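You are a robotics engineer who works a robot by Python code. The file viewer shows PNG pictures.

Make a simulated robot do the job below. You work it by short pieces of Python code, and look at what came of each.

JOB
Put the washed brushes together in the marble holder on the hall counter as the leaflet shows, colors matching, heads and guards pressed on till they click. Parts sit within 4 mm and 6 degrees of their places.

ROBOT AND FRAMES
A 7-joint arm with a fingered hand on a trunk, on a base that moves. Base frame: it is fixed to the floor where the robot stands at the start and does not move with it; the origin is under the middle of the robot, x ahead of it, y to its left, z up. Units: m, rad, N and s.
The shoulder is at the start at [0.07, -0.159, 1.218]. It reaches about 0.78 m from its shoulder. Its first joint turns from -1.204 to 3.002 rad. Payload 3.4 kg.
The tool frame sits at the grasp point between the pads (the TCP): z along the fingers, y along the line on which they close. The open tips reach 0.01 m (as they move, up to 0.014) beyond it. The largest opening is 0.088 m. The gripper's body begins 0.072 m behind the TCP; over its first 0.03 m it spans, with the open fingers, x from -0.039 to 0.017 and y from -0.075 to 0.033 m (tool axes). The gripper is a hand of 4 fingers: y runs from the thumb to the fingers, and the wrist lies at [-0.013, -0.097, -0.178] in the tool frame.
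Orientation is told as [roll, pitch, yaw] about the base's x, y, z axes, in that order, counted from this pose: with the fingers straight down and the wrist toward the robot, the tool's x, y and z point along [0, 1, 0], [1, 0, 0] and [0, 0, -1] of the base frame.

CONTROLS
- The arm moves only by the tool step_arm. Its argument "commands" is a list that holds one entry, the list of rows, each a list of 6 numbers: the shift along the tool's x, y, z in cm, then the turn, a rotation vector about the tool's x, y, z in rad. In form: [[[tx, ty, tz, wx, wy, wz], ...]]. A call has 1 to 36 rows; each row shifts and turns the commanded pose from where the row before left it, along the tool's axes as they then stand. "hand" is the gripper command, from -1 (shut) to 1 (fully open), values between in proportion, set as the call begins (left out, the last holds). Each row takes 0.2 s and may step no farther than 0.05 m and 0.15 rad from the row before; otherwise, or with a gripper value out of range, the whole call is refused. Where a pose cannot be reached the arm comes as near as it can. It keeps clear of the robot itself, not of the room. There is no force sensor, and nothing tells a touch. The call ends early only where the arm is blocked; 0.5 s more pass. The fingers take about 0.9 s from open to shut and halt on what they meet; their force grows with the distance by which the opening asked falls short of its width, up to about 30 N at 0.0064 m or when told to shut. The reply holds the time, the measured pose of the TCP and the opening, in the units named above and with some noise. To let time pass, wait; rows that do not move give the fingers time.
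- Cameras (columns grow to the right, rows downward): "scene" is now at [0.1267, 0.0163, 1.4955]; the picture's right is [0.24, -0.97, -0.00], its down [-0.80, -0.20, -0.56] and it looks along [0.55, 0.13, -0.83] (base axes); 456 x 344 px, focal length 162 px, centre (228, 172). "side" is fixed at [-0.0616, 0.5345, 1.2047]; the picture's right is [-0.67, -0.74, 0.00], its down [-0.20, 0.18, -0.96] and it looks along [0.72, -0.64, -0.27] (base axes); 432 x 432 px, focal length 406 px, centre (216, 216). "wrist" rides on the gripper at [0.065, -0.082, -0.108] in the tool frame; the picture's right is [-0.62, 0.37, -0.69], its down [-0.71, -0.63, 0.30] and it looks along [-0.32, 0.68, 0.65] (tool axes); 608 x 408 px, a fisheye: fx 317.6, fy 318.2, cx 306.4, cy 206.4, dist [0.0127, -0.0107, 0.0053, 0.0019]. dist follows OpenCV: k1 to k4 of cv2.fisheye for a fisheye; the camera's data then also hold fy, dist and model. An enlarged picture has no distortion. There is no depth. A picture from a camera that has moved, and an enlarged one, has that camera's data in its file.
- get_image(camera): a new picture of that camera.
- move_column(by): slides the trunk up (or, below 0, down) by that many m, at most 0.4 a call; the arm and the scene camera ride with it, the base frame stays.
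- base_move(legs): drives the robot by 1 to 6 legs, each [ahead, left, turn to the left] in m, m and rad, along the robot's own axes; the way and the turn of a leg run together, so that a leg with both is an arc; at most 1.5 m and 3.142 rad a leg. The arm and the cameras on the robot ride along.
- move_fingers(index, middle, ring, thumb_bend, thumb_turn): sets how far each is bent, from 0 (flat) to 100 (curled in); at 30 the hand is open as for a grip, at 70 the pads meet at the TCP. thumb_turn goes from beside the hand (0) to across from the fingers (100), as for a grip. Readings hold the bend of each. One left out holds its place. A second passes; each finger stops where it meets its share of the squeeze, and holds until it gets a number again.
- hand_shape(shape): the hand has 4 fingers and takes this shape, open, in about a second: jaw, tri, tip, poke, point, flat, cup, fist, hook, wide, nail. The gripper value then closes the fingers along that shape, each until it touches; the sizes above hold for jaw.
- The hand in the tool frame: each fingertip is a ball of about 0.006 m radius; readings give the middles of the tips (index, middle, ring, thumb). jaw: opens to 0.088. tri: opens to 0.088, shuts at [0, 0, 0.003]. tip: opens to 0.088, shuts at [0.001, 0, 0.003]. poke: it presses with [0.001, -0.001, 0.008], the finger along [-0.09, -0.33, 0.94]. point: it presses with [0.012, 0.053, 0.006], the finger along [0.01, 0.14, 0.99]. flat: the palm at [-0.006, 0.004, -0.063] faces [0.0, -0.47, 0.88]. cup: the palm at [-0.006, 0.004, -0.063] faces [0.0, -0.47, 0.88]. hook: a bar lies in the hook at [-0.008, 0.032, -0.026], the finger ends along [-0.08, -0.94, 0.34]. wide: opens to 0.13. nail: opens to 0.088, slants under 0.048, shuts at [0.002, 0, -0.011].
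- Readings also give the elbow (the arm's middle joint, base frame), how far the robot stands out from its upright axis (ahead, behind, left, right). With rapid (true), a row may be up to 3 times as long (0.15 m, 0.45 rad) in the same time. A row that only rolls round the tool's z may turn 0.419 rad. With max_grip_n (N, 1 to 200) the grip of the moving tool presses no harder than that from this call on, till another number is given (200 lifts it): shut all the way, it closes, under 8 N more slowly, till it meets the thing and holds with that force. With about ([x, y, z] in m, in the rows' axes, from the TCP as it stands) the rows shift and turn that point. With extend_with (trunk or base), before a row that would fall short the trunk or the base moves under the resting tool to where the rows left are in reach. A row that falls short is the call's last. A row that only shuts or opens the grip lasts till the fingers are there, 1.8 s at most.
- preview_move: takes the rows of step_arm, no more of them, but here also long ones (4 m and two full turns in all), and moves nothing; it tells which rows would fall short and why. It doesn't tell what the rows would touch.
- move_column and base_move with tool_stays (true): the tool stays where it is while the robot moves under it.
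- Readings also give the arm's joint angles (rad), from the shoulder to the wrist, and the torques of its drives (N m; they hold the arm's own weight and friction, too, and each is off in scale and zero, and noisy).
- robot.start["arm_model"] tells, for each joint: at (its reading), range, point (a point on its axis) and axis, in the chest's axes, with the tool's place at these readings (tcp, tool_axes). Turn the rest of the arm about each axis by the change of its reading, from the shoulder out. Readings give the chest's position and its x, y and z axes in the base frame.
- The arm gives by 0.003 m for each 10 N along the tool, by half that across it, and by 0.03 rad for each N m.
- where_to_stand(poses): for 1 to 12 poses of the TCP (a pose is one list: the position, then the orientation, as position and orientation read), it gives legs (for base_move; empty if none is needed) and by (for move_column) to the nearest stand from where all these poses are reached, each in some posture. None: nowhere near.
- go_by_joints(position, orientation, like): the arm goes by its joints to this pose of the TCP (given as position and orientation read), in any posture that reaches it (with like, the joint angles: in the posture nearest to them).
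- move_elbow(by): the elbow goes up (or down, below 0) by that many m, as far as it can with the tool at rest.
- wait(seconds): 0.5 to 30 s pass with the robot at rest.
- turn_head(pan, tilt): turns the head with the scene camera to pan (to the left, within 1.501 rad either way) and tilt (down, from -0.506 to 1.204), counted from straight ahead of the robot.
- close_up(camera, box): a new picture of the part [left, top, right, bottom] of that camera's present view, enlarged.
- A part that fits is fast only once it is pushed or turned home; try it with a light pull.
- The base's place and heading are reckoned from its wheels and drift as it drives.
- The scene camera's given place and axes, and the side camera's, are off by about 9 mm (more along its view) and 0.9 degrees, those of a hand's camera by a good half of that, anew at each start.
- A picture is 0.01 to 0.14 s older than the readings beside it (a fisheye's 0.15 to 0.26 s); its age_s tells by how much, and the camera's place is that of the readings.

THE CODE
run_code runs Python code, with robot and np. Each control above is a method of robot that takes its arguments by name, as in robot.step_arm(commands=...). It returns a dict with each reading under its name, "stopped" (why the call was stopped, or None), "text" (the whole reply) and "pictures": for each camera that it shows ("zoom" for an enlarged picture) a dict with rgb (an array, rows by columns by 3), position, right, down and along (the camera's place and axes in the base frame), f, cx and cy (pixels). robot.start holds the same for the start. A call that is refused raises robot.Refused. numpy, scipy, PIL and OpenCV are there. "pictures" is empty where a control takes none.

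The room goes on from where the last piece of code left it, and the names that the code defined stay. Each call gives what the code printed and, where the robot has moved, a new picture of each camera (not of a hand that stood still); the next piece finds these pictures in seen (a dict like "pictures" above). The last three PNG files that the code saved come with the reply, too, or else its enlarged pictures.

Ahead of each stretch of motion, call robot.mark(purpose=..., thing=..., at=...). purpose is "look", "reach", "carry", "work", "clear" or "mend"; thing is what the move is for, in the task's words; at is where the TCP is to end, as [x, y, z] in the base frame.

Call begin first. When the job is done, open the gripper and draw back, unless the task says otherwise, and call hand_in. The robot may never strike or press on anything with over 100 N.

Request:
begin()

```text
The code runs in /workdir/runs/start0.
t: 0.0
position: [0.4007, -0.4546, 1.0937]
orientation: [0.002, 0.001, 0.0]
finger_gap: 0.0876
shape: jaw
bend: [30.0, 30.0, 30.0, 30.0, 97.0]
fingertips: [[0.0048, 0.0488, 0.0019], [-0.0091, 0.0502, 0.0032], [-0.0232, 0.05, -0.0001], [-0.0004, -0.0506, 0.0014]]
joint angles: [2.714, 0.278, -0.932, 1.857, 1.175, -0.747, -1.794]
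joint torques: [6.33, -6.64, -0.17, -4.19, 0.31, -0.2, 0.02]
elbow: [0.1918, -0.2577, 1.4507]
trunk travel left (down, up): [-0.84, 0.0]
robot x, y, heading: [0.0004, -0.0015, -0.0]
stands out: [0.464, 0.225, 0.222, 0.515]
chest position: [0.0002, -0.0016, 1.2179]
chest axes: [[1.0, 0.0, -0.0003], [0.0, 1.0, 0.0015], [0.0003, -0.0015, 1.0]]
head pan, tilt: [0.239, 0.974]
at 0 s; pictures: scene, wrist, side
```

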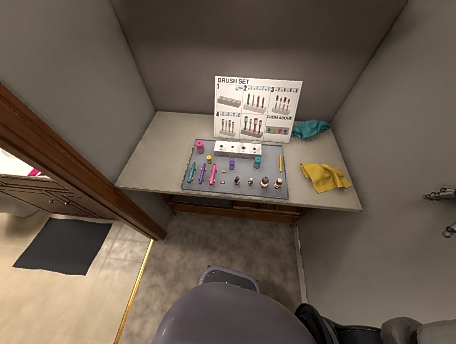

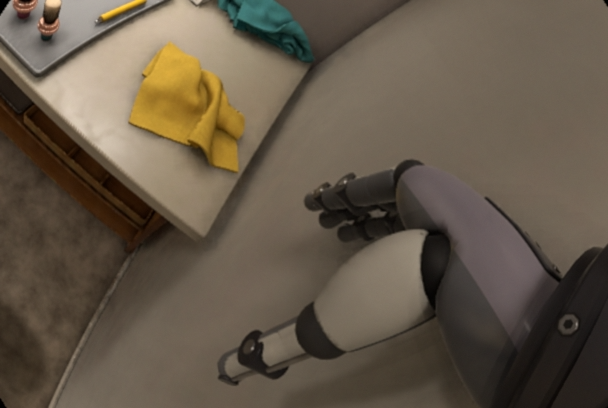

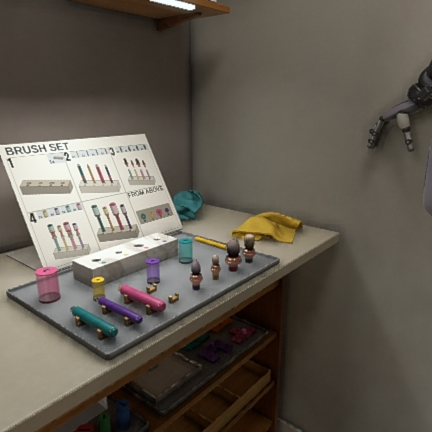

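```python
from PIL import Image
import json
print(robot.start.keys())
print(robot.start['text'])
print(robot.start['arm_model'])
def save(p,name,scale=1):
    im=Image.fromarray(np.asarray(p['rgb']).astype(np.uint8))
    if scale!=1: im=im.resize((int(im.width*scale),int(im.height*scale)),Image.LANCZOS)
    im.save(name)
def cam(p):
    return {k:(np.round(v,4).tolist() if not isinstance(v,str) else v) for k,v in p.items() if k!='rgb'}
for k,p in robot.start['pictures'].items(): print(k,cam(p))
r=robot.close_up(camera='side',box=[0,125,190,275]); z1=r['pictures']['zoom']; print(cam(z1),z1['rgb'].shape); save(z1,'a.png')
r=robot.close_up(camera='scene',box=[205,70,310,145]); z2=r['pictures']['zoom']; print(cam(z2),z2['rgb'].shape); save(z2,'b.png')
r=robot.close_up(camera='scene',box=[175,130,300,205]); z3=r['pictures']['zoom']; print(cam(z3),z3['rgb'].shape); save(z3,'c.png')
```

```text
dict_keys(['stopped', 'text', 't', 'position', 'orientation', 'finger_gap', 'shape', 'bend', 'fingertips', 'joint angles', 'joint torques', 'elbow', 'trunk travel left (down, up)', 'robot x, y, heading', 'stands out', 'chest position', 'chest axes', 'head pan, tilt', 'pictures', 'arm_model'])
t: 0.0
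position: [0.4007, -0.4546, 1.0937]
orientation: [0.002, 0.001, 0.0]
finger_gap: 0.0876
shape: jaw
bend: [30.0, 30.0, 30.0, 30.0, 97.0]
fingertips: [[0.0048, 0.0488, 0.0019], [-0.0091, 0.0502, 0.0032], [-0.0232, 0.05, -0.0001], [-0.0004, -0.0506, 0.0014]]
joint angles: [2.714, 0.278, -0.932, 1.857, 1.175, -0.747, -1.794]
joint torques: [6.33, -6.64, -0.17, -4.19, 0.31, -0.2, 0.02]
elbow: [0.1918, -0.2577, 1.4507]
trunk travel left (down, up): [-0.84, 0.0]
robot x, y, heading: [0.0004, -0.0015, -0.0]
stands out: [0.464, 0.225, 0.222, 0.515]
chest position: [0.0002, -0.0016, 1.2179]
chest axes: [[1.0, 0.0, -0.0003], [0.0, 1.0, 0.0015], [0.0003, -0.0015, 1.0]]
head pan, tilt: [0.239, 0.974]
{'at': [2.71399, 0.27733, -0.93131, 1.85668, 1.17426, -0.74735, -1.79437], 'range': [[-1.15192, 2.96706], [-0.40143, 2.56563], [-2.56563, 2.56563], [0.03491, 2.51327], [-2.86234, 2.86234], [-2.00713, 2.00713], [-3.00197, 3.00197]], 'point': [[0.0697, -0.0903, 0.0004], [0.0697, -0.1569, 0.0005], [0.1031, -0.1798, 0.074], [0.1941, -0.2552, 0.2327], [0.2387, -0.331, 0.19], [0.3026, -0.463, 0.0559], [0.3357, -0.4631, 0.012]], 'axis': [[0.0, -1.0, 0.0015], [0.9101, -0.0006, -0.4144], [0.3986, -0.2724, 0.8757], [0.798, 0.5737, -0.1848], [0.3213, -0.6643, -0.6749], [-0.7786, 0.2204, -0.5876], [0.6021, -0.0017, -0.7984]], 'slides': [False, False, False, False, False, False, False], 'tcp': [0.3995, -0.4508, -0.1219], 'tool_axes': [[0.0, 1.0, -0.0021], [1.0, 0.0, 0.0003], [0.0003, -0.0021, -1.0]]}
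scene {'position': [0.1267, 0.0163, 1.4955], 'right': [0.2369, -0.9715, -0.0016], 'down': [-0.8037, -0.1951, -0.5622], 'along': [0.5459, 0.1345, -0.827], 'f': 162.2, 'cx': 228.0, 'cy': 172.0, 'age_s': 0.022}
wrist {'position': [0.3176, -0.3886, 1.202], 'right': [0.3681, -0.6205, 0.6924], 'down': [-0.6306, -0.7138, -0.3045], 'along': [0.6832, -0.3246, -0.6541], 'f': 317.6, 'cx': 306.4, 'cy': 206.4, 'fy': 318.2, 'dist': [0.0127, -0.0107, 0.0053, 0.0019], 'model': 'fisheye', 'age_s': 0.247}
side {'position': [-0.0616, 0.5345, 1.2047], 'right': [-0.668, -0.7441, 0.0], 'down': [-0.202, 0.1813, -0.9625], 'along': [0.7162, -0.6429, -0.2714], 'f': 406.4, 'cx': 216.0, 'cy': 216.0, 'age_s': 0.045}
{'position': [-0.0616, 0.5345, 1.2047], 'right': [-0.668, -0.7441, 0.0], 'down': [-0.202, 0.1813, -0.9625], 'along': [0.7162, -0.6429, -0.2714], 'f': 924.1, 'cx': 491.1, 'cy': 252.4, 'age_s': 0.045} (432, 432, 3)
{'position': [0.1267, 0.0163, 1.4955], 'right': [0.2369, -0.9715, -0.0016], 'down': [-0.8037, -0.1951, -0.5622], 'along': [0.5459, 0.1345, -0.827], 'f': 704.4, 'cx': 99.9, 'cy': 452.1, 'age_s': 0.022} (344, 456, 3)
{'position': [0.1267, 0.0163, 1.4955], 'right': [0.2369, -0.9715, -0.0016], 'down': [-0.8037, -0.1951, -0.5622], 'along': [0.5459, 0.1345, -0.827], 'f': 591.7, 'cx': 193.3, 'cy': 188.4, 'age_s': 0.022} (344, 456, 3)
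at 0 s; pictures: a.png, b.png, c.png
```

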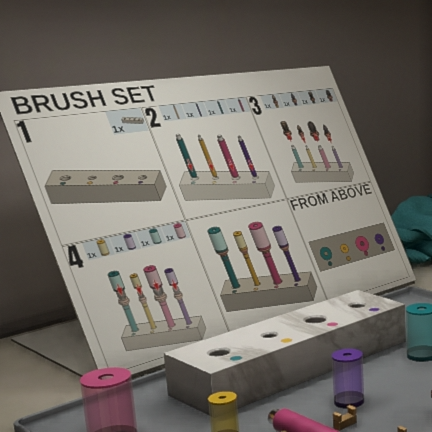

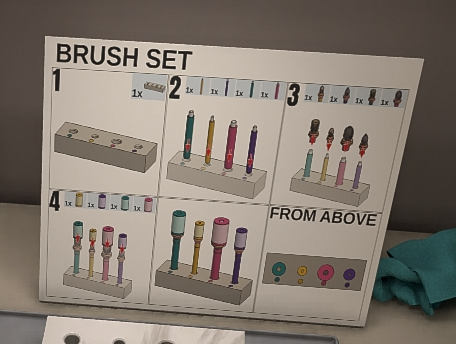

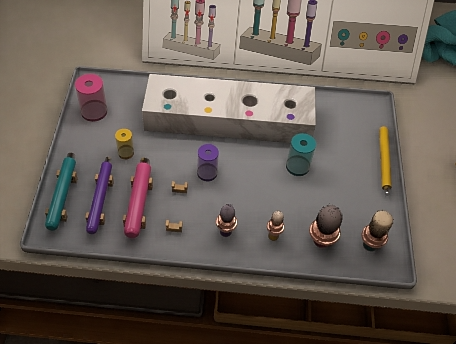

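```python
def zoom(camera,box,name=None,scale=2):
    r=robot.close_up(camera=camera,box=box); z=r['pictures']['zoom']
    if name: save(z,name,scale)
    return z
za=zoom('scene',[240,82,304,118],'a.png',2.5)
zb=zoom('scene',[212,108,276,144],'b.png',2.5)
zc=zoom('side',[60,140,160,230],'c.png',2.5)
```

```text
at 0 s; pictures: a.png, b.png, c.png
```

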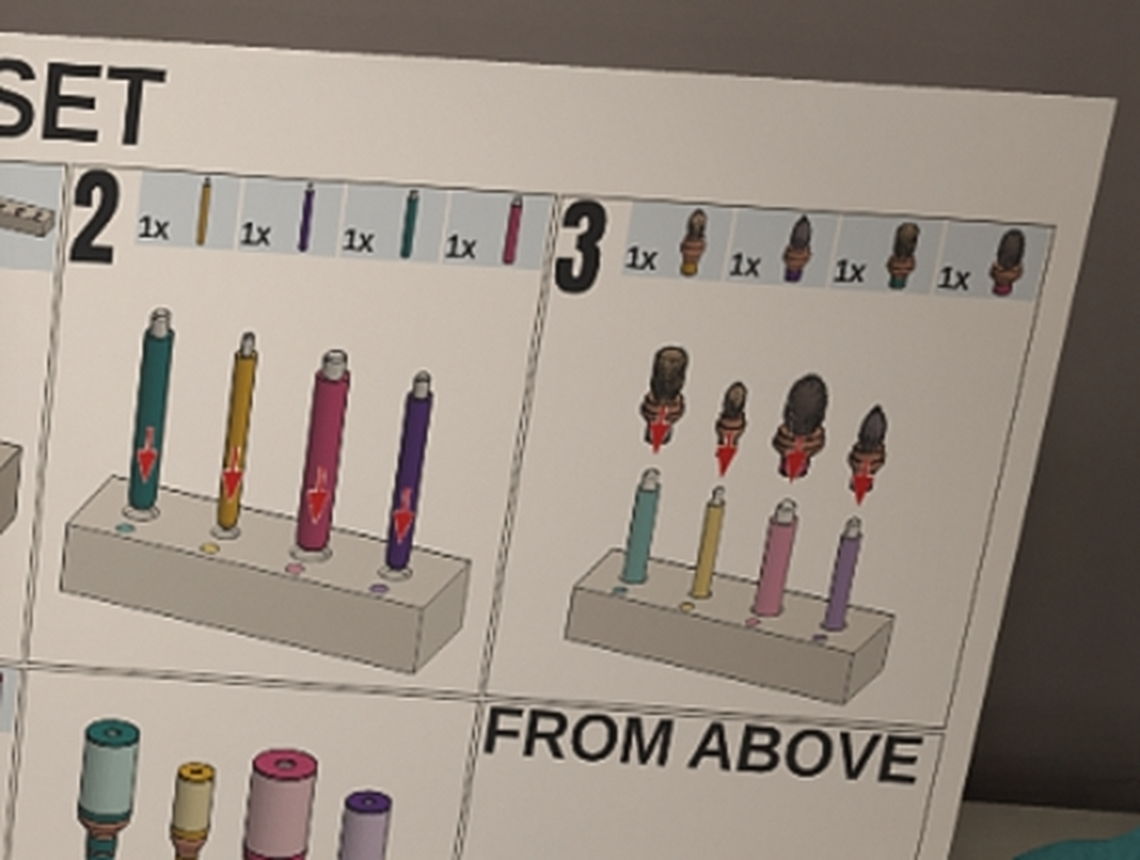

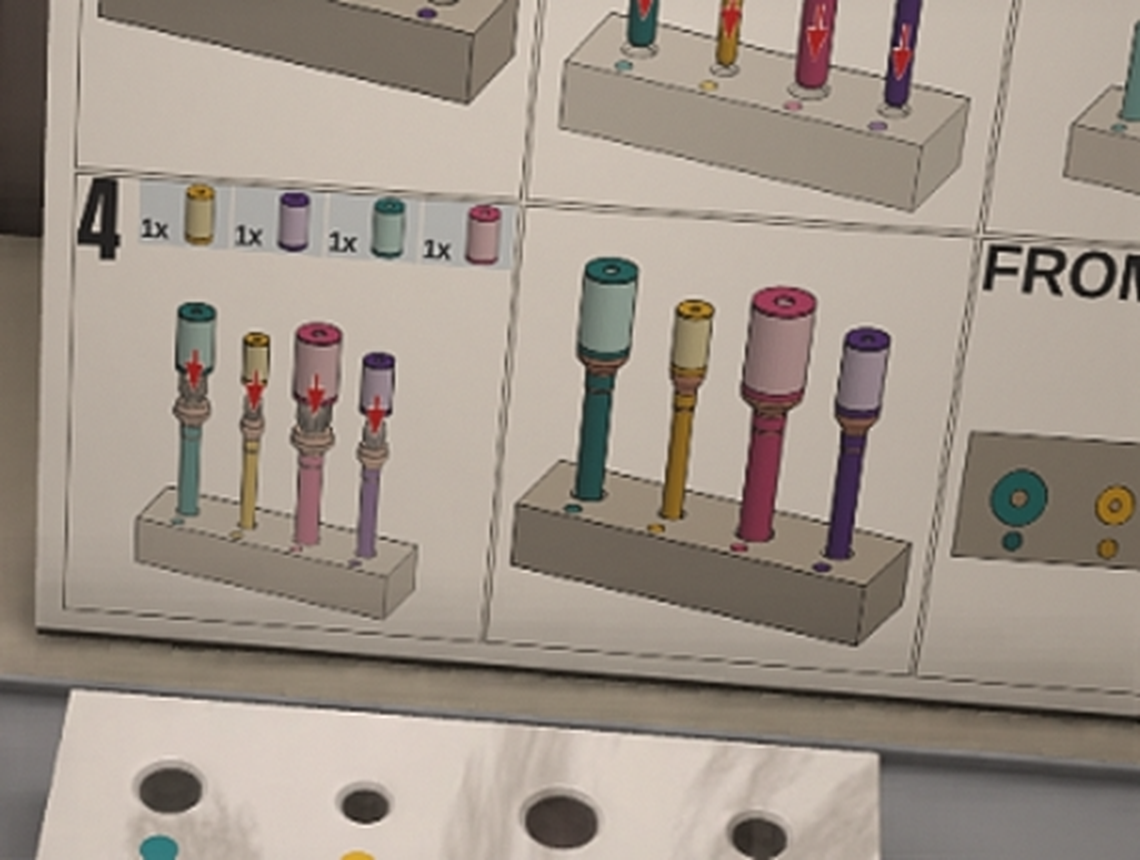

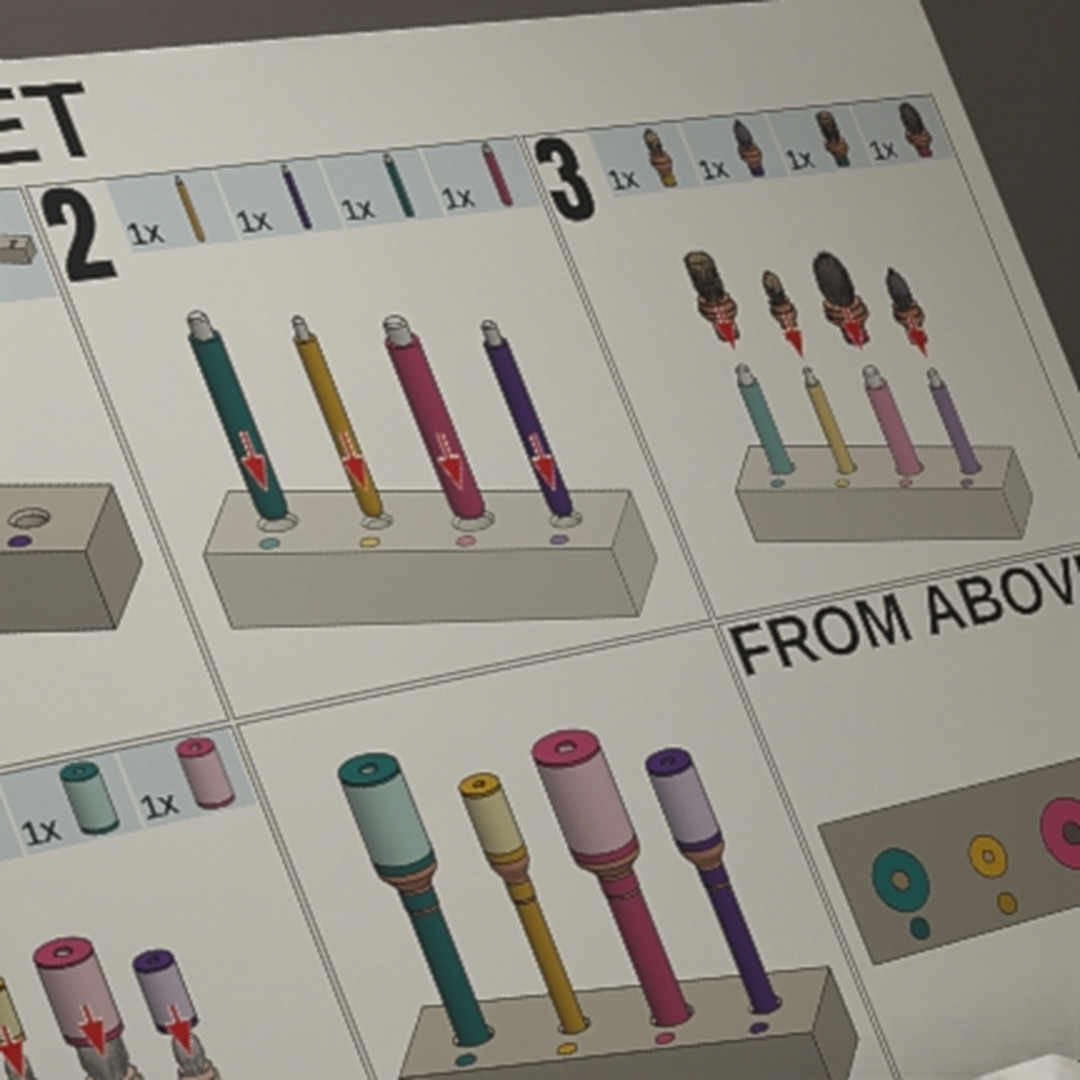

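```python
zd=zoom('side',[60,260,190,350],'a.png',2.5)
ze=zoom('side',[170,220,270,310],'b.png',2.5)
zf=zoom('side',[20,220,200,320],'c.png',2.5)
```

```text
at 0 s; pictures: a.png, b.png, c.png
```

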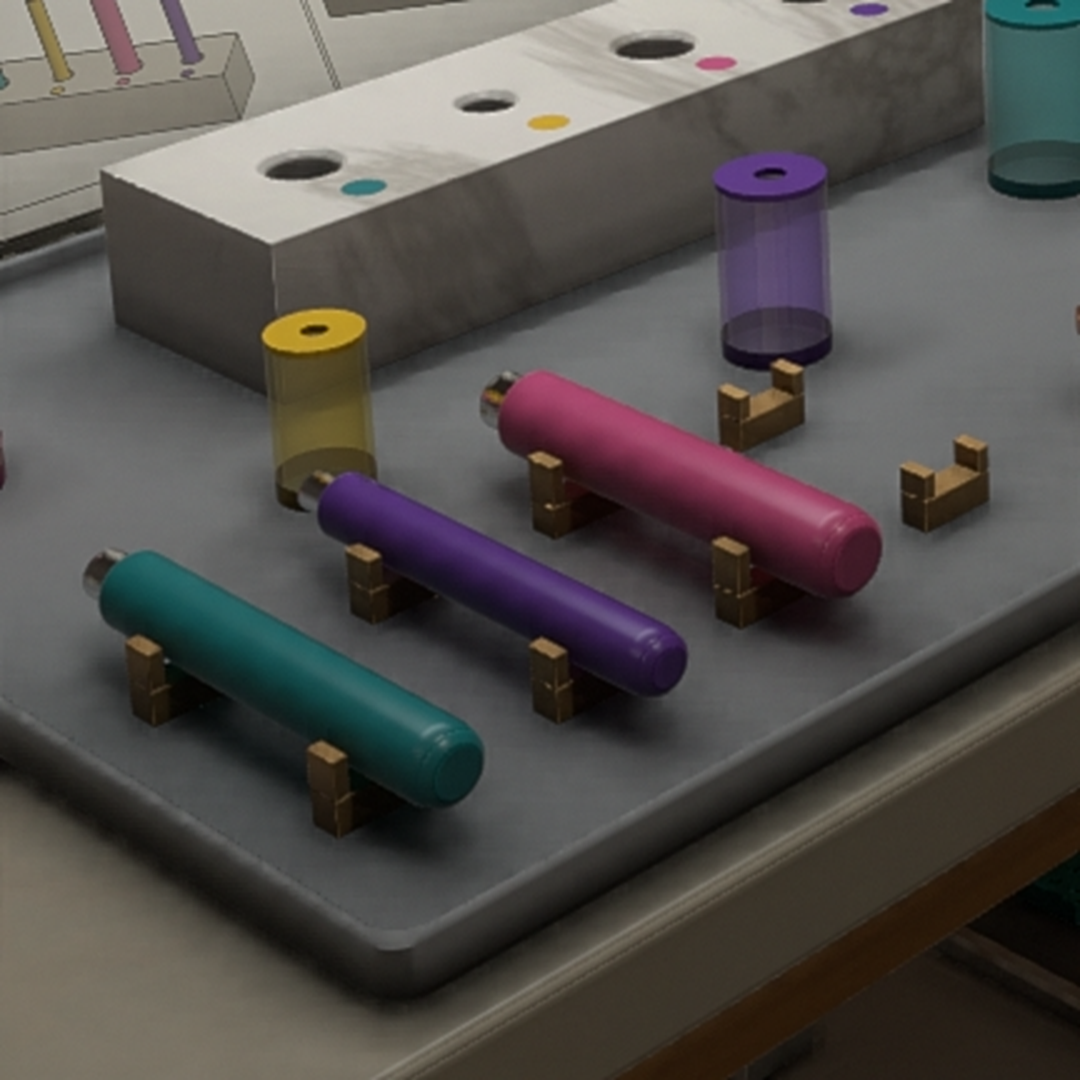

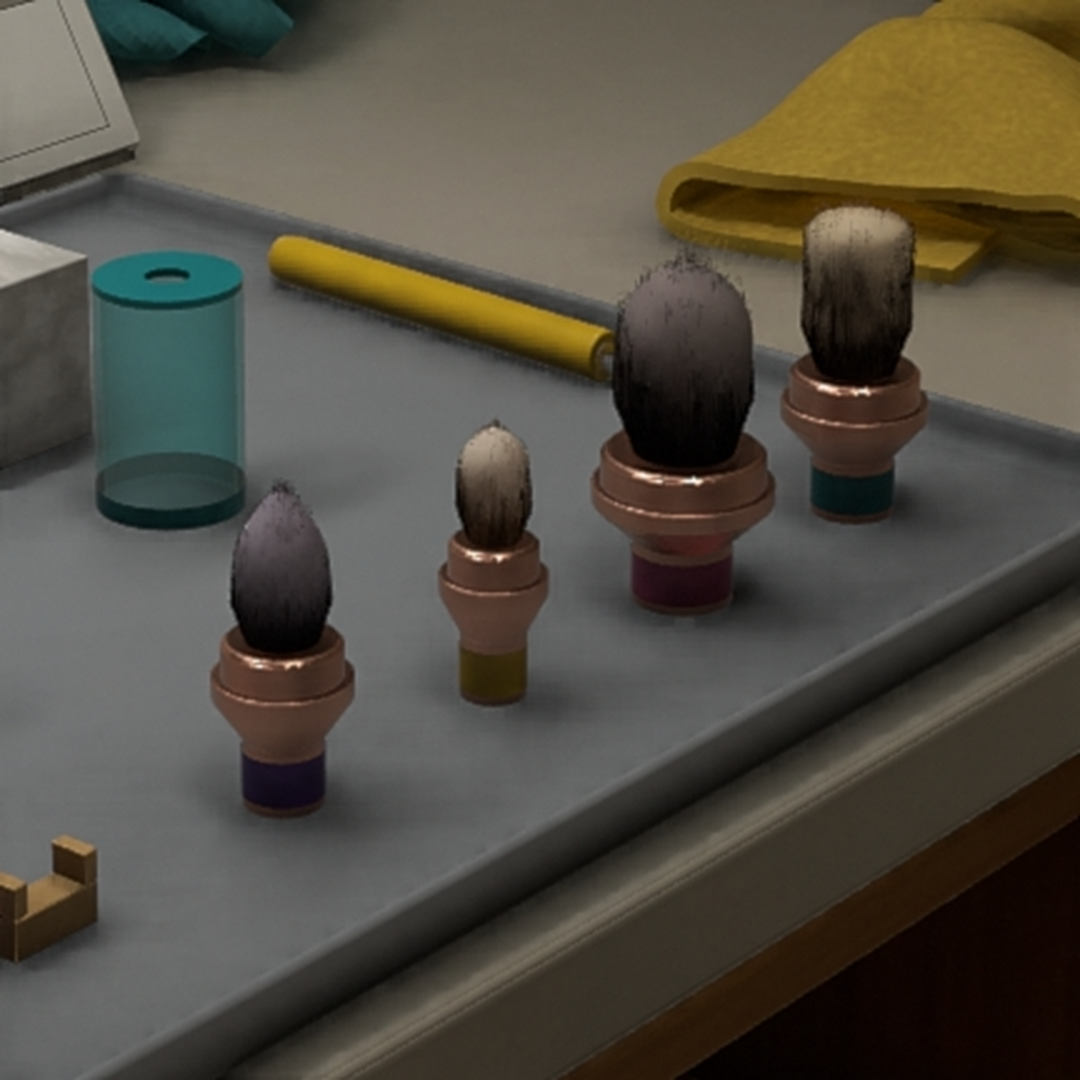

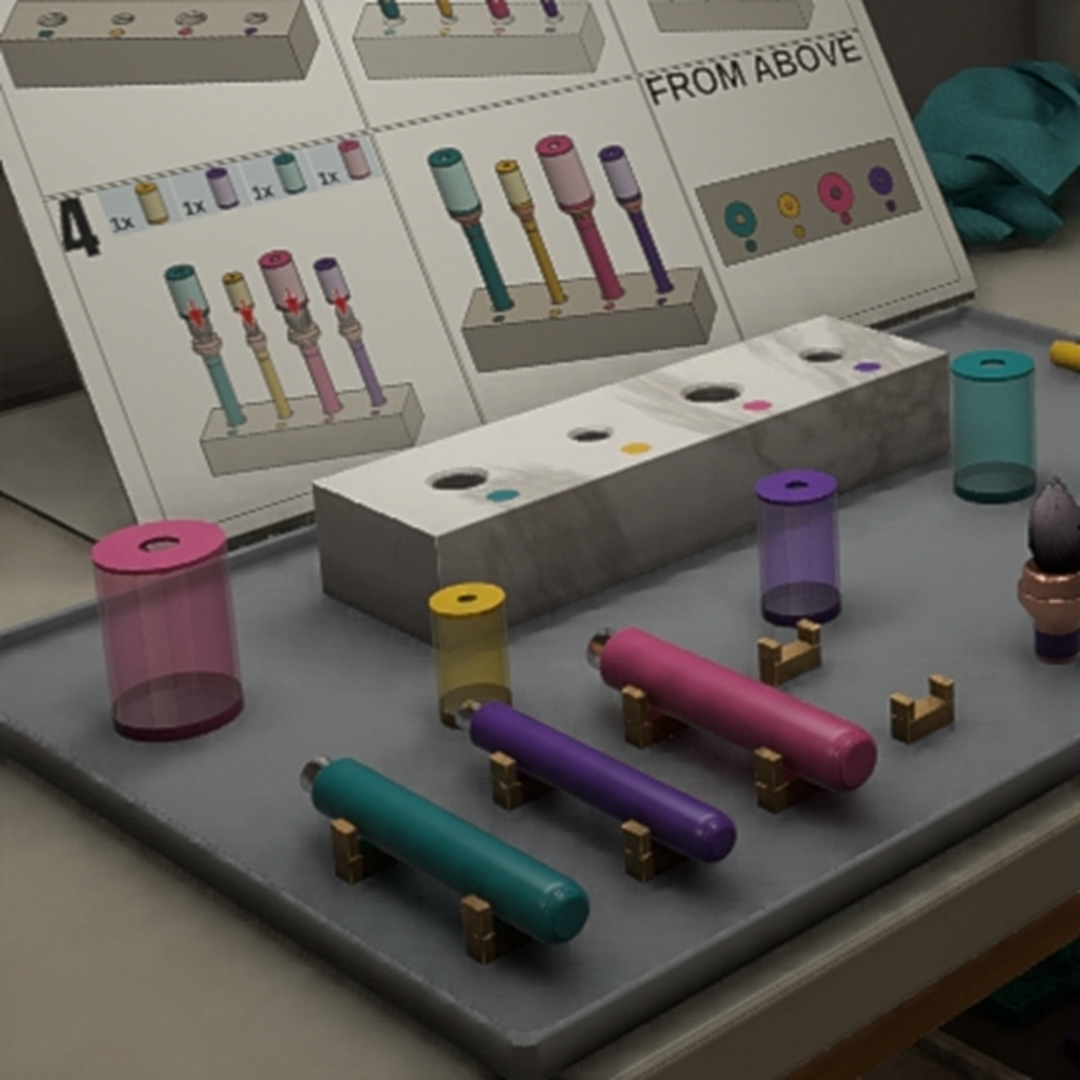

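```python
def ray(p,u,v):
    r,d,a=[np.array(p[k],float) for k in('right','down','along')]
    if p.get('model')=='fisheye':
        import cv2
        K=np.array([[p['f'],0,p['cx']],[0,p['fy'],p['cy']],[0,0,1]])
        q=cv2.fisheye.undistortPoints(np.array([[[u,v]]],float),K,np.array(p['dist']))[0,0]
        x,y=q
    else:
        x=(u-p['cx'])/p['f']; y=(v-p['cy'])/p['f']
    w=x*r+y*d+a
    return np.array(p['position'],float),w/np.linalg.norm(w)
def tri(rays):
    A=np.zeros((3,3));b=np.zeros(3)
    for o,d in rays:
        M=np.eye(3)-np.outer(d,d);A+=M;b+=M@o
    X=np.linalg.solve(A,b)
    return X,[np.linalg.norm(np.cross(X-o,d)) for o,d in rays]
def proj(p,X):
    r,d,a=[np.array(p[k],float) for k in('right','down','along')]
    q=np.atleast_2d(X)-np.array(p['position'])
    x,y,z=q@r,q@d,q@a
    if p.get('model')=='fisheye':
        rr=np.hypot(x,y); th=np.arctan2(rr,z); k=p['dist']
        td=th*(1+k[0]*th**2+k[1]*th**4+k[2]*th**6+k[3]*th**8)
        s=td/np.maximum(rr,1e-9)
        return np.squeeze(np.c_[p['f']*x*s+p['cx'],p['fy']*y*s+p['cy']])
    return np.squeeze(np.c_[p['f']*x/z+p['cx'],p['f']*y/z+p['cy']])
s1=zoom('scene',[178,135,254,192],'a.png',2.5)
s2=zoom('scene',[222,138,298,195],'b.png',2.5)
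print(cam(s1),cam(s2))
print(cam(zd),cam(ze),cam(zf))
```

```text
{'position': [0.1267, 0.0163, 1.4955], 'right': [0.2369, -0.9715, -0.0016], 'down': [-0.8037, -0.1951, -0.5622], 'along': [0.5459, 0.1345, -0.827], 'f': 973.2, 'cx': 300.0, 'cy': 223.0, 'age_s': 0.022} {'position': [0.1267, 0.0163, 1.4955], 'right': [0.2369, -0.9715, -0.0016], 'down': [-0.8037, -0.1951, -0.5622], 'along': [0.5459, 0.1345, -0.827], 'f': 973.2, 'cx': 36.0, 'cy': 205.0, 'age_s': 0.022}
{'position': [-0.0616, 0.5345, 1.2047], 'right': [-0.668, -0.7441, 0.0], 'down': [-0.202, 0.1813, -0.9625], 'along': [0.7162, -0.6429, -0.2714], 'f': 1350.5, 'cx': 518.4, 'cy': -79.8, 'age_s': 0.045} {'position': [-0.0616, 0.5345, 1.2047], 'right': [-0.668, -0.7441, 0.0], 'down': [-0.202, 0.1813, -0.9625], 'along': [0.7162, -0.6429, -0.2714], 'f': 1755.7, 'cx': 198.7, 'cy': 4.3, 'age_s': 0.045} {'position': [-0.0616, 0.5345, 1.2047], 'right': [-0.668, -0.7441, 0.0], 'down': [-0.202, 0.1813, -0.9625], 'along': [0.7162, -0.6429, -0.2714], 'f': 975.4, 'cx': 470.4, 'cy': 86.4, 'age_s': 0.045}
at 0 s; pictures: a.png, b.png
```

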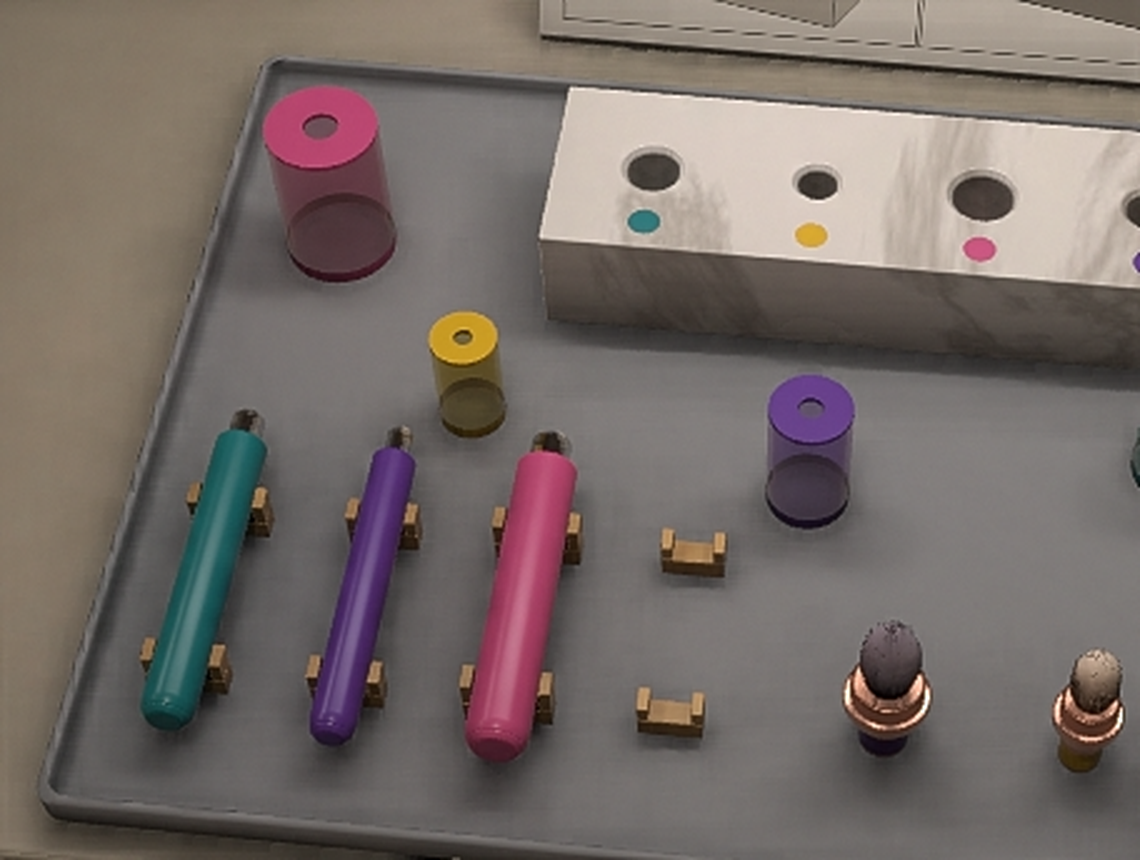

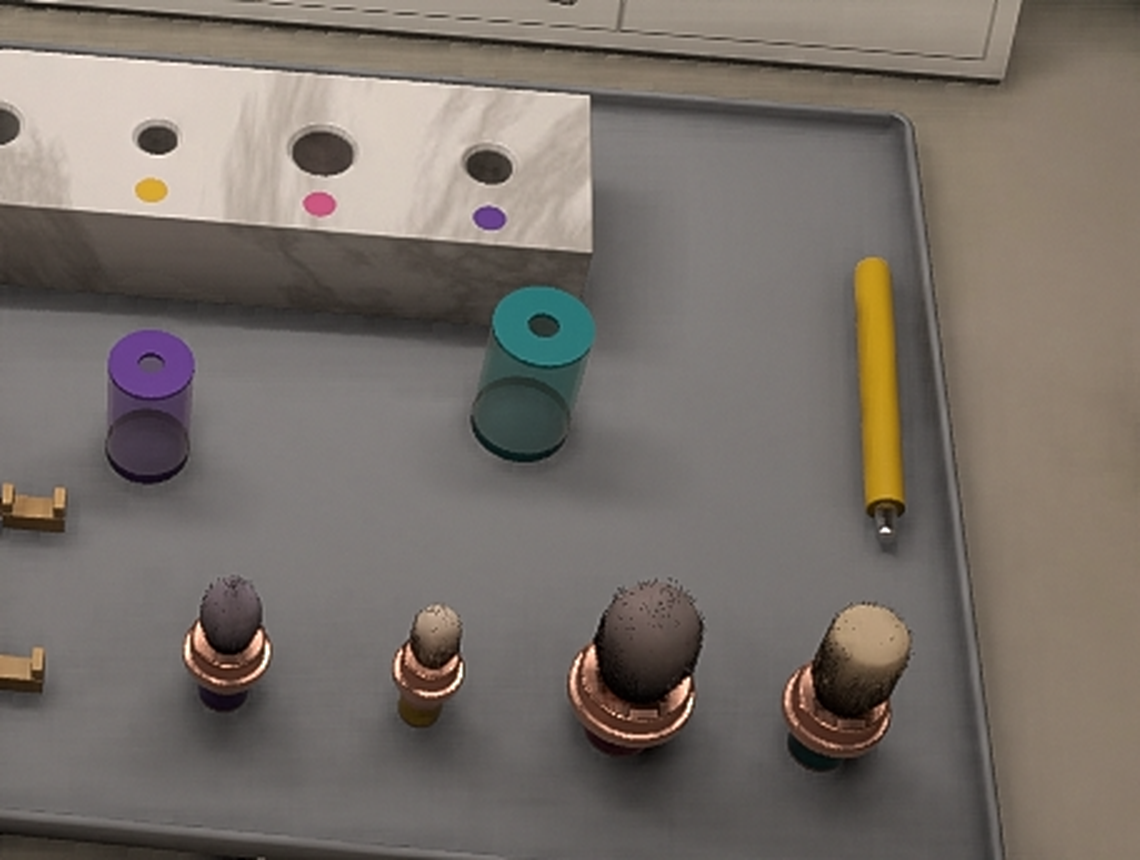

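```python
S=2.5
corr={
'hole_teal':[(s1,653,169),(zf,459,478)],
'hole_yel':[(s1,817,183),(zf,590,433)],
'hole_pink':[(s1,982,196),(zf,712,392)],
'hole_pur':[(s2,489,164),(zf,822,354)],
'dot_teal':[(s1,644,221),(zf,502,495)],
'dot_yel':[(s1,811,235),(zf,636,448)],
'dot_pink':[(s1,979,249),(zf,757,405)],
'dot_pur':[(s2,489,218),(zf,867,367)],
'hold_FL':[(s1,540,238),(zf,438,536)],
'hold_BL':[(s1,569,88),(zf,314,484)],
'hold_FR':[(s2,592,252),(zf,947,353)],
'hold_BR':[(s2,590,96),(zf,826,316)],
'hold_FLb':[(s1,548,318),(zf,441,645)],
'g_pink':[(s1,320,126),(zf,160,545)],
'g_yel':[(s1,463,337),(zd,314,330)],
'g_pur':[(s1,811,408),(zd,770,174)],
'g_teal':[(s2,543,325),(ze,167,274)],
'teal_butt':[(s1,167,717),(zd,457,771)],
'pur_butt':[(s1,330,735),(zd,669,663)],
'pink_butt':[(s1,497,746),(zd,858,553)],
'h_pur_top':[(s1,893,625),(ze,282,487)],
'h_yel_top':[(s2,438,612),(ze,495,426)],
'h_pink_top':[(s2,655,600),(ze,686,262)],
'h_teal_top':[(s2,871,632),(ze,858,217)],
'rest1':[(s1,668,534),(zd,733,388)],
'rest2':[(s1,720,537),(zd,788,366)],
'rest3':[(s1,644,693),(zd,917,468)],
'rest4':[(s1,699,697),(zd,971,441)],
}
P0={}
for k,l in corr.items():
    X,e=tri([ray(p,u/S,v/S) for p,u,v in l]); P0[k]=X
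    print(k,np.round(X,4),np.round(e,4))
```

```text
hole_teal [0.6842 0.1904 0.8853] [0.0066 0.0066]
hole_yel [0.6922 0.1349 0.8851] [0.0074 0.0074]
hole_pink [0.6996 0.0792 0.8854] [0.0076 0.0076]
hole_pur [0.7075 0.0235 0.8855] [0.0081 0.0081]
dot_teal [0.66   0.1869 0.8856] [0.0063 0.0063]
dot_yel [0.6673 0.131  0.8859] [0.0067 0.0067]
dot_pink [0.6747 0.0754 0.8863] [0.0072 0.0072]
dot_pur [0.6827 0.0196 0.886 ] [0.0076 0.0076]
hold_FL [0.644  0.2184 0.8852] [0.0056 0.0056]
hold_BL [0.715  0.2292 0.8844] [0.0063 0.0063]
hold_FR [ 0.6772 -0.0154  0.8851] [0.0079 0.0079]
hold_BR [ 0.7477 -0.0057  0.8851] [0.0083 0.0083]
hold_FLb [0.6441 0.2192 0.8457] [0.0073 0.0073]
g_pink [0.6619 0.3001 0.9   ] [0.0052 0.0052]
g_yel [0.5987 0.2311 0.8827] [0.0053 0.0053]
g_pur [0.5922 0.1135 0.89  ] [0.006 0.006]
g_teal [ 0.6333 -0.0038  0.8957] [0.0072 0.0072]
teal_butt [0.4505 0.2794 0.8609] [0.0033 0.0033]
pur_butt [0.4567 0.2296 0.8611] [0.0039 0.0039]
pink_butt [0.464  0.1792 0.8636] [0.0044 0.0044]
h_pur_top [0.5076 0.0696 0.9062] [0.005 0.005]
h_yel_top [0.5152 0.0106 0.9003] [0.0056 0.0056]
h_pink_top [ 0.5228 -0.0477  0.9177] [0.006 0.006]
h_teal_top [ 0.532  -0.1084  0.9109] [0.007 0.007]
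rest1 [0.5547 0.1508 0.8589] [0.0051 0.0051]
rest2 [0.5574 0.1341 0.8584] [0.0048 0.0048]
rest3 [0.4951 0.1422 0.8587] [0.0043 0.0043]
rest4 [0.4976 0.1255 0.8587] [0.0043 0.0043]
at 0 s; pictures: none, as the robot has not moved
```

```python
h1=zoom('side',[332,55,432,165],'a.png',2.5)
h2=zoom('scene',[100,160,380,344],'b.png',2.5)
h3=zoom('side',[0,0,432,432],'c.png',2.5)
```

```text
at 0 s; pictures: a.png, b.png, c.png
```

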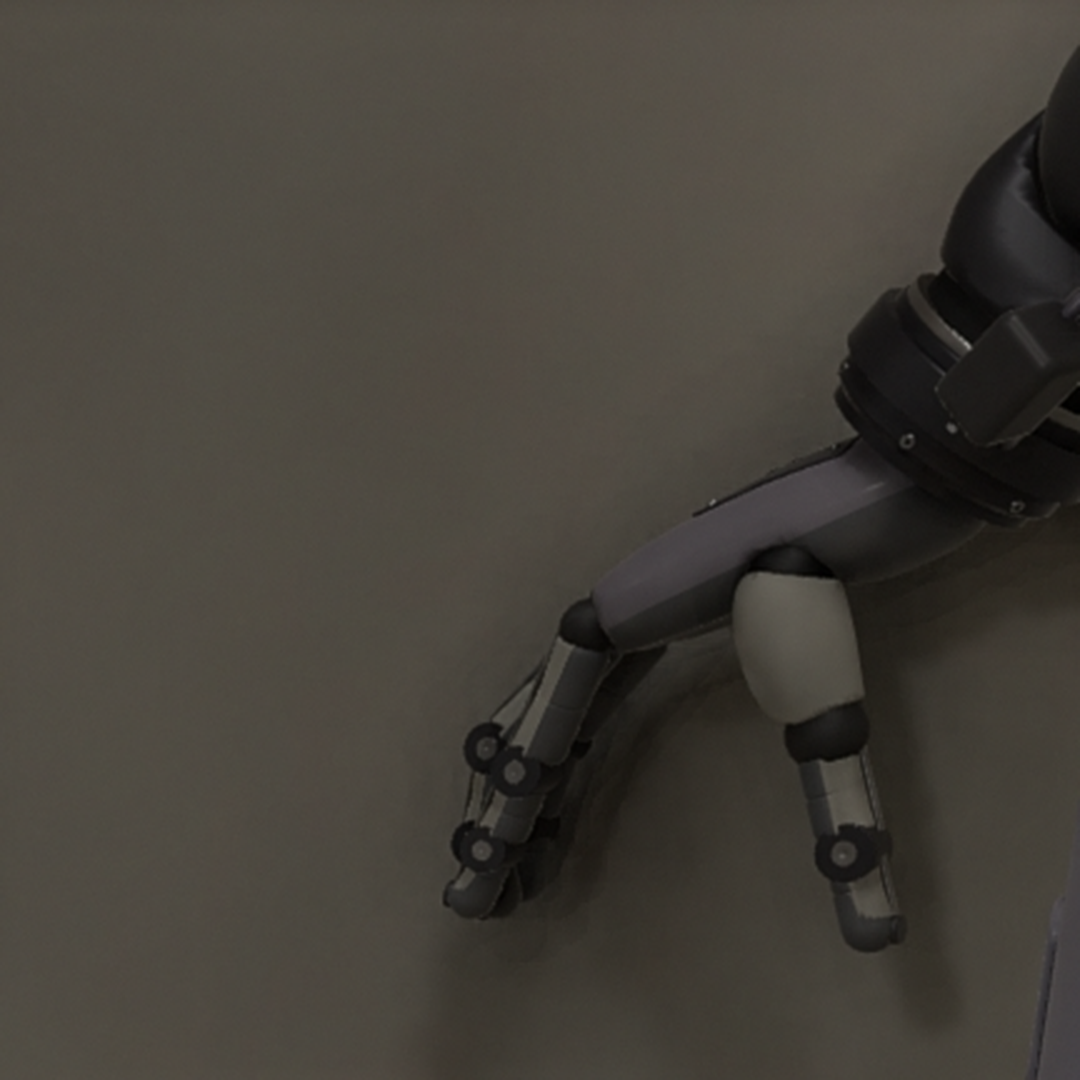

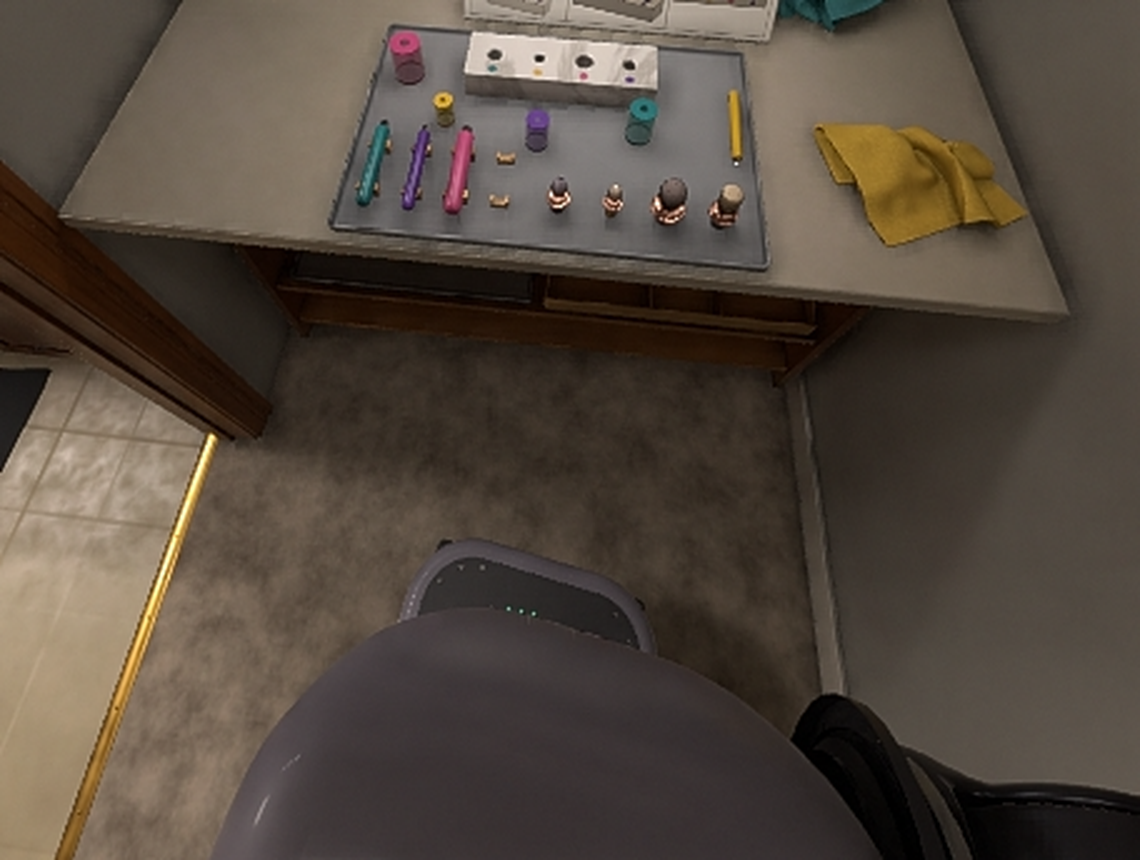

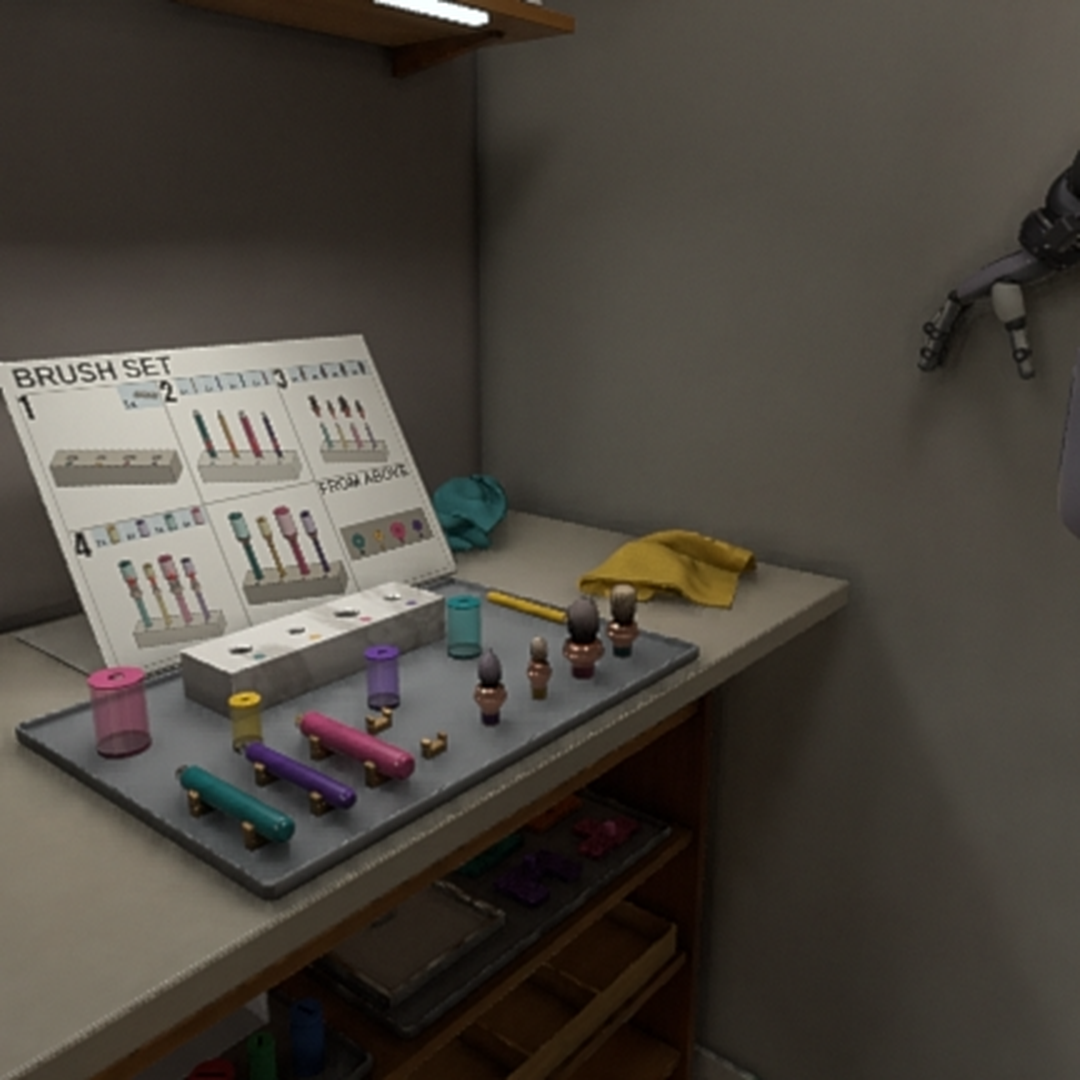

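```python
from scipy.spatial.transform import Rotation as Rot
from scipy.optimize import least_squares
def onz(p,u,v,z):
    o,d=ray(p,u,v); return o+d*(z-o[2])/d[2]
for n,(u,v,z) in {'cntL':(62,214,.84),'cntR':(1068,314,.84),'baseFL':(440,543,.15),'baseFR':(645,603,.15),'door':(262,435,0),'wallR':(790,385,0),'wallR2':(820,690,0),'thr':(70,850,0),'cabL':(300,333,0),'cabR':(780,383,0)}.items():
    print(n,np.round(onz(h2,u/S,v/S,z),3))
sc0=robot.start['pictures']['scene']
for n,l in {'leafTR':[(z2,423,59),(h3,362/S,336/S)],'leafBR':[(z2,365,327),(h3,456/S,573/S)],'leafBL':[(z2,40,301),(h3,112/S,684/S)]}.items():
    print(n,*[np.round(a,3) for a in tri([ray(*x) for x in l])])
print('yel butt',onz(s2,872/S,260/S,.853),'yel shoulder',onz(s2,885/S,506/S,.853),'pin',onz(s2,886/S,545/S,.853))
for n,(u,v,z) in {'teal_sh':(242,444,.861),'teal_pin':(249,415,.861),'pur_sh':(394,458,.861),'pur_pin':(400,430,.861),'pink_sh':(548,467,.8636),'pink_pin':(552,438,.8636)}.items(): print(n,np.round(onz(s1,u/S,v/S,z),4))
AM=robot.start['arm_model']
q_at=np.array(AM['at']);JP=np.array(AM['point']);JA=np.array(AM['axis']);JA/=np.linalg.norm(JA,axis=1)[:,None];JR=np.array(AM['range'])
T0p=np.array(AM['tcp']);T0R=Rot.from_matrix(np.array(AM['tool_axes']).T).as_matrix()
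def rv(w): return Rot.from_rotvec(w).as_matrix()
def fk(q,full=False):
    R=np.eye(3);t=np.zeros(3);pts=[];axs=[]
    for i in range(7):
        pts.append(R@JP[i]+t);axs.append(R@JA[i])
        Ri=rv(JA[i]*(q[i]-q_at[i]));ti=JP[i]-Ri@JP[i]
        t=R@ti+t;R=R@Ri
    if full: return R@T0p+t,R@T0R,np.array(pts),np.array(axs)
    return R@T0p+t,R@T0R
def ik(p,R,q0,it=60,w0=0.0):
    q=np.array(q0,float)
    for k in range(it):
        pp,RR,pts,axs=fk(q,True)
        e=np.r_[p-pp,0.3*Rot.from_matrix(R@RR.T).as_rotvec()]
        if np.linalg.norm(e)<2e-4: break
        J=np.vstack([np.cross(axs,pp-pts).T,0.3*axs.T])
        dq=J.T@np.linalg.solve(J@J.T+1e-4*np.eye(6),e)
        dq*=min(1,0.3/np.abs(dq).max())
        q=np.clip(q+dq,JR[:,0],JR[:,1])
    return q,np.linalg.norm(e)
R0=np.array([[0,1,0],[1,0,0],[0,0,-1.]]).T
def ori2R(o): return Rot.from_euler('xyz',o).as_matrix()@R0
def R2ori(R): return Rot.from_matrix(R@R0.T).as_euler('xyz')
print(fk(q_at))
```

```text
cntL [0.364 0.613 0.84 ]
cntR [ 0.505 -0.472  0.84 ]
baseFL [0.185 0.181 0.15 ]
baseFR [ 0.183 -0.183  0.15 ]
door [0.293 0.629 0.   ]
wallR [ 0.667 -0.464  0.   ]
wallR2 [ 0.136 -0.524  0.   ]
thr [-0.356  0.645  0.   ]
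cabL [0.519 0.644 0.   ]
cabR [ 0.666 -0.442  0.   ]
leafTR [ 0.989 -0.135  1.103] [0.011 0.011]
leafBR [ 0.841 -0.156  0.839] [0.011 0.011]
leafBL [0.783 0.263 0.842] [0.009 0.009]
yel butt [ 0.71597658 -0.11526744  0.853     ] yel shoulder [ 0.61319551 -0.12559347  0.853     ] pin [ 0.59810713 -0.12677554  0.853     ]
teal_sh [0.5499 0.2909 0.861 ]
teal_pin [0.5617 0.2929 0.861 ]
pur_sh [0.5562 0.241  0.861 ]
pur_pin [0.5675 0.2427 0.861 ]
pink_sh [0.5627 0.1907 0.8636]
pink_pin [0.5743 0.1927 0.8636]
(array([ 0.3995, -0.4508, -0.1219]), array([[ 3.14998937e-07,  9.99999955e-01,  2.99999325e-04],
       [ 9.99997795e-01,  3.14998937e-07, -2.09999528e-03],
       [-2.09999528e-03,  2.99999325e-04, -9.99997750e-01]]))
at 0 s; pictures: none, as the robot has not moved
```

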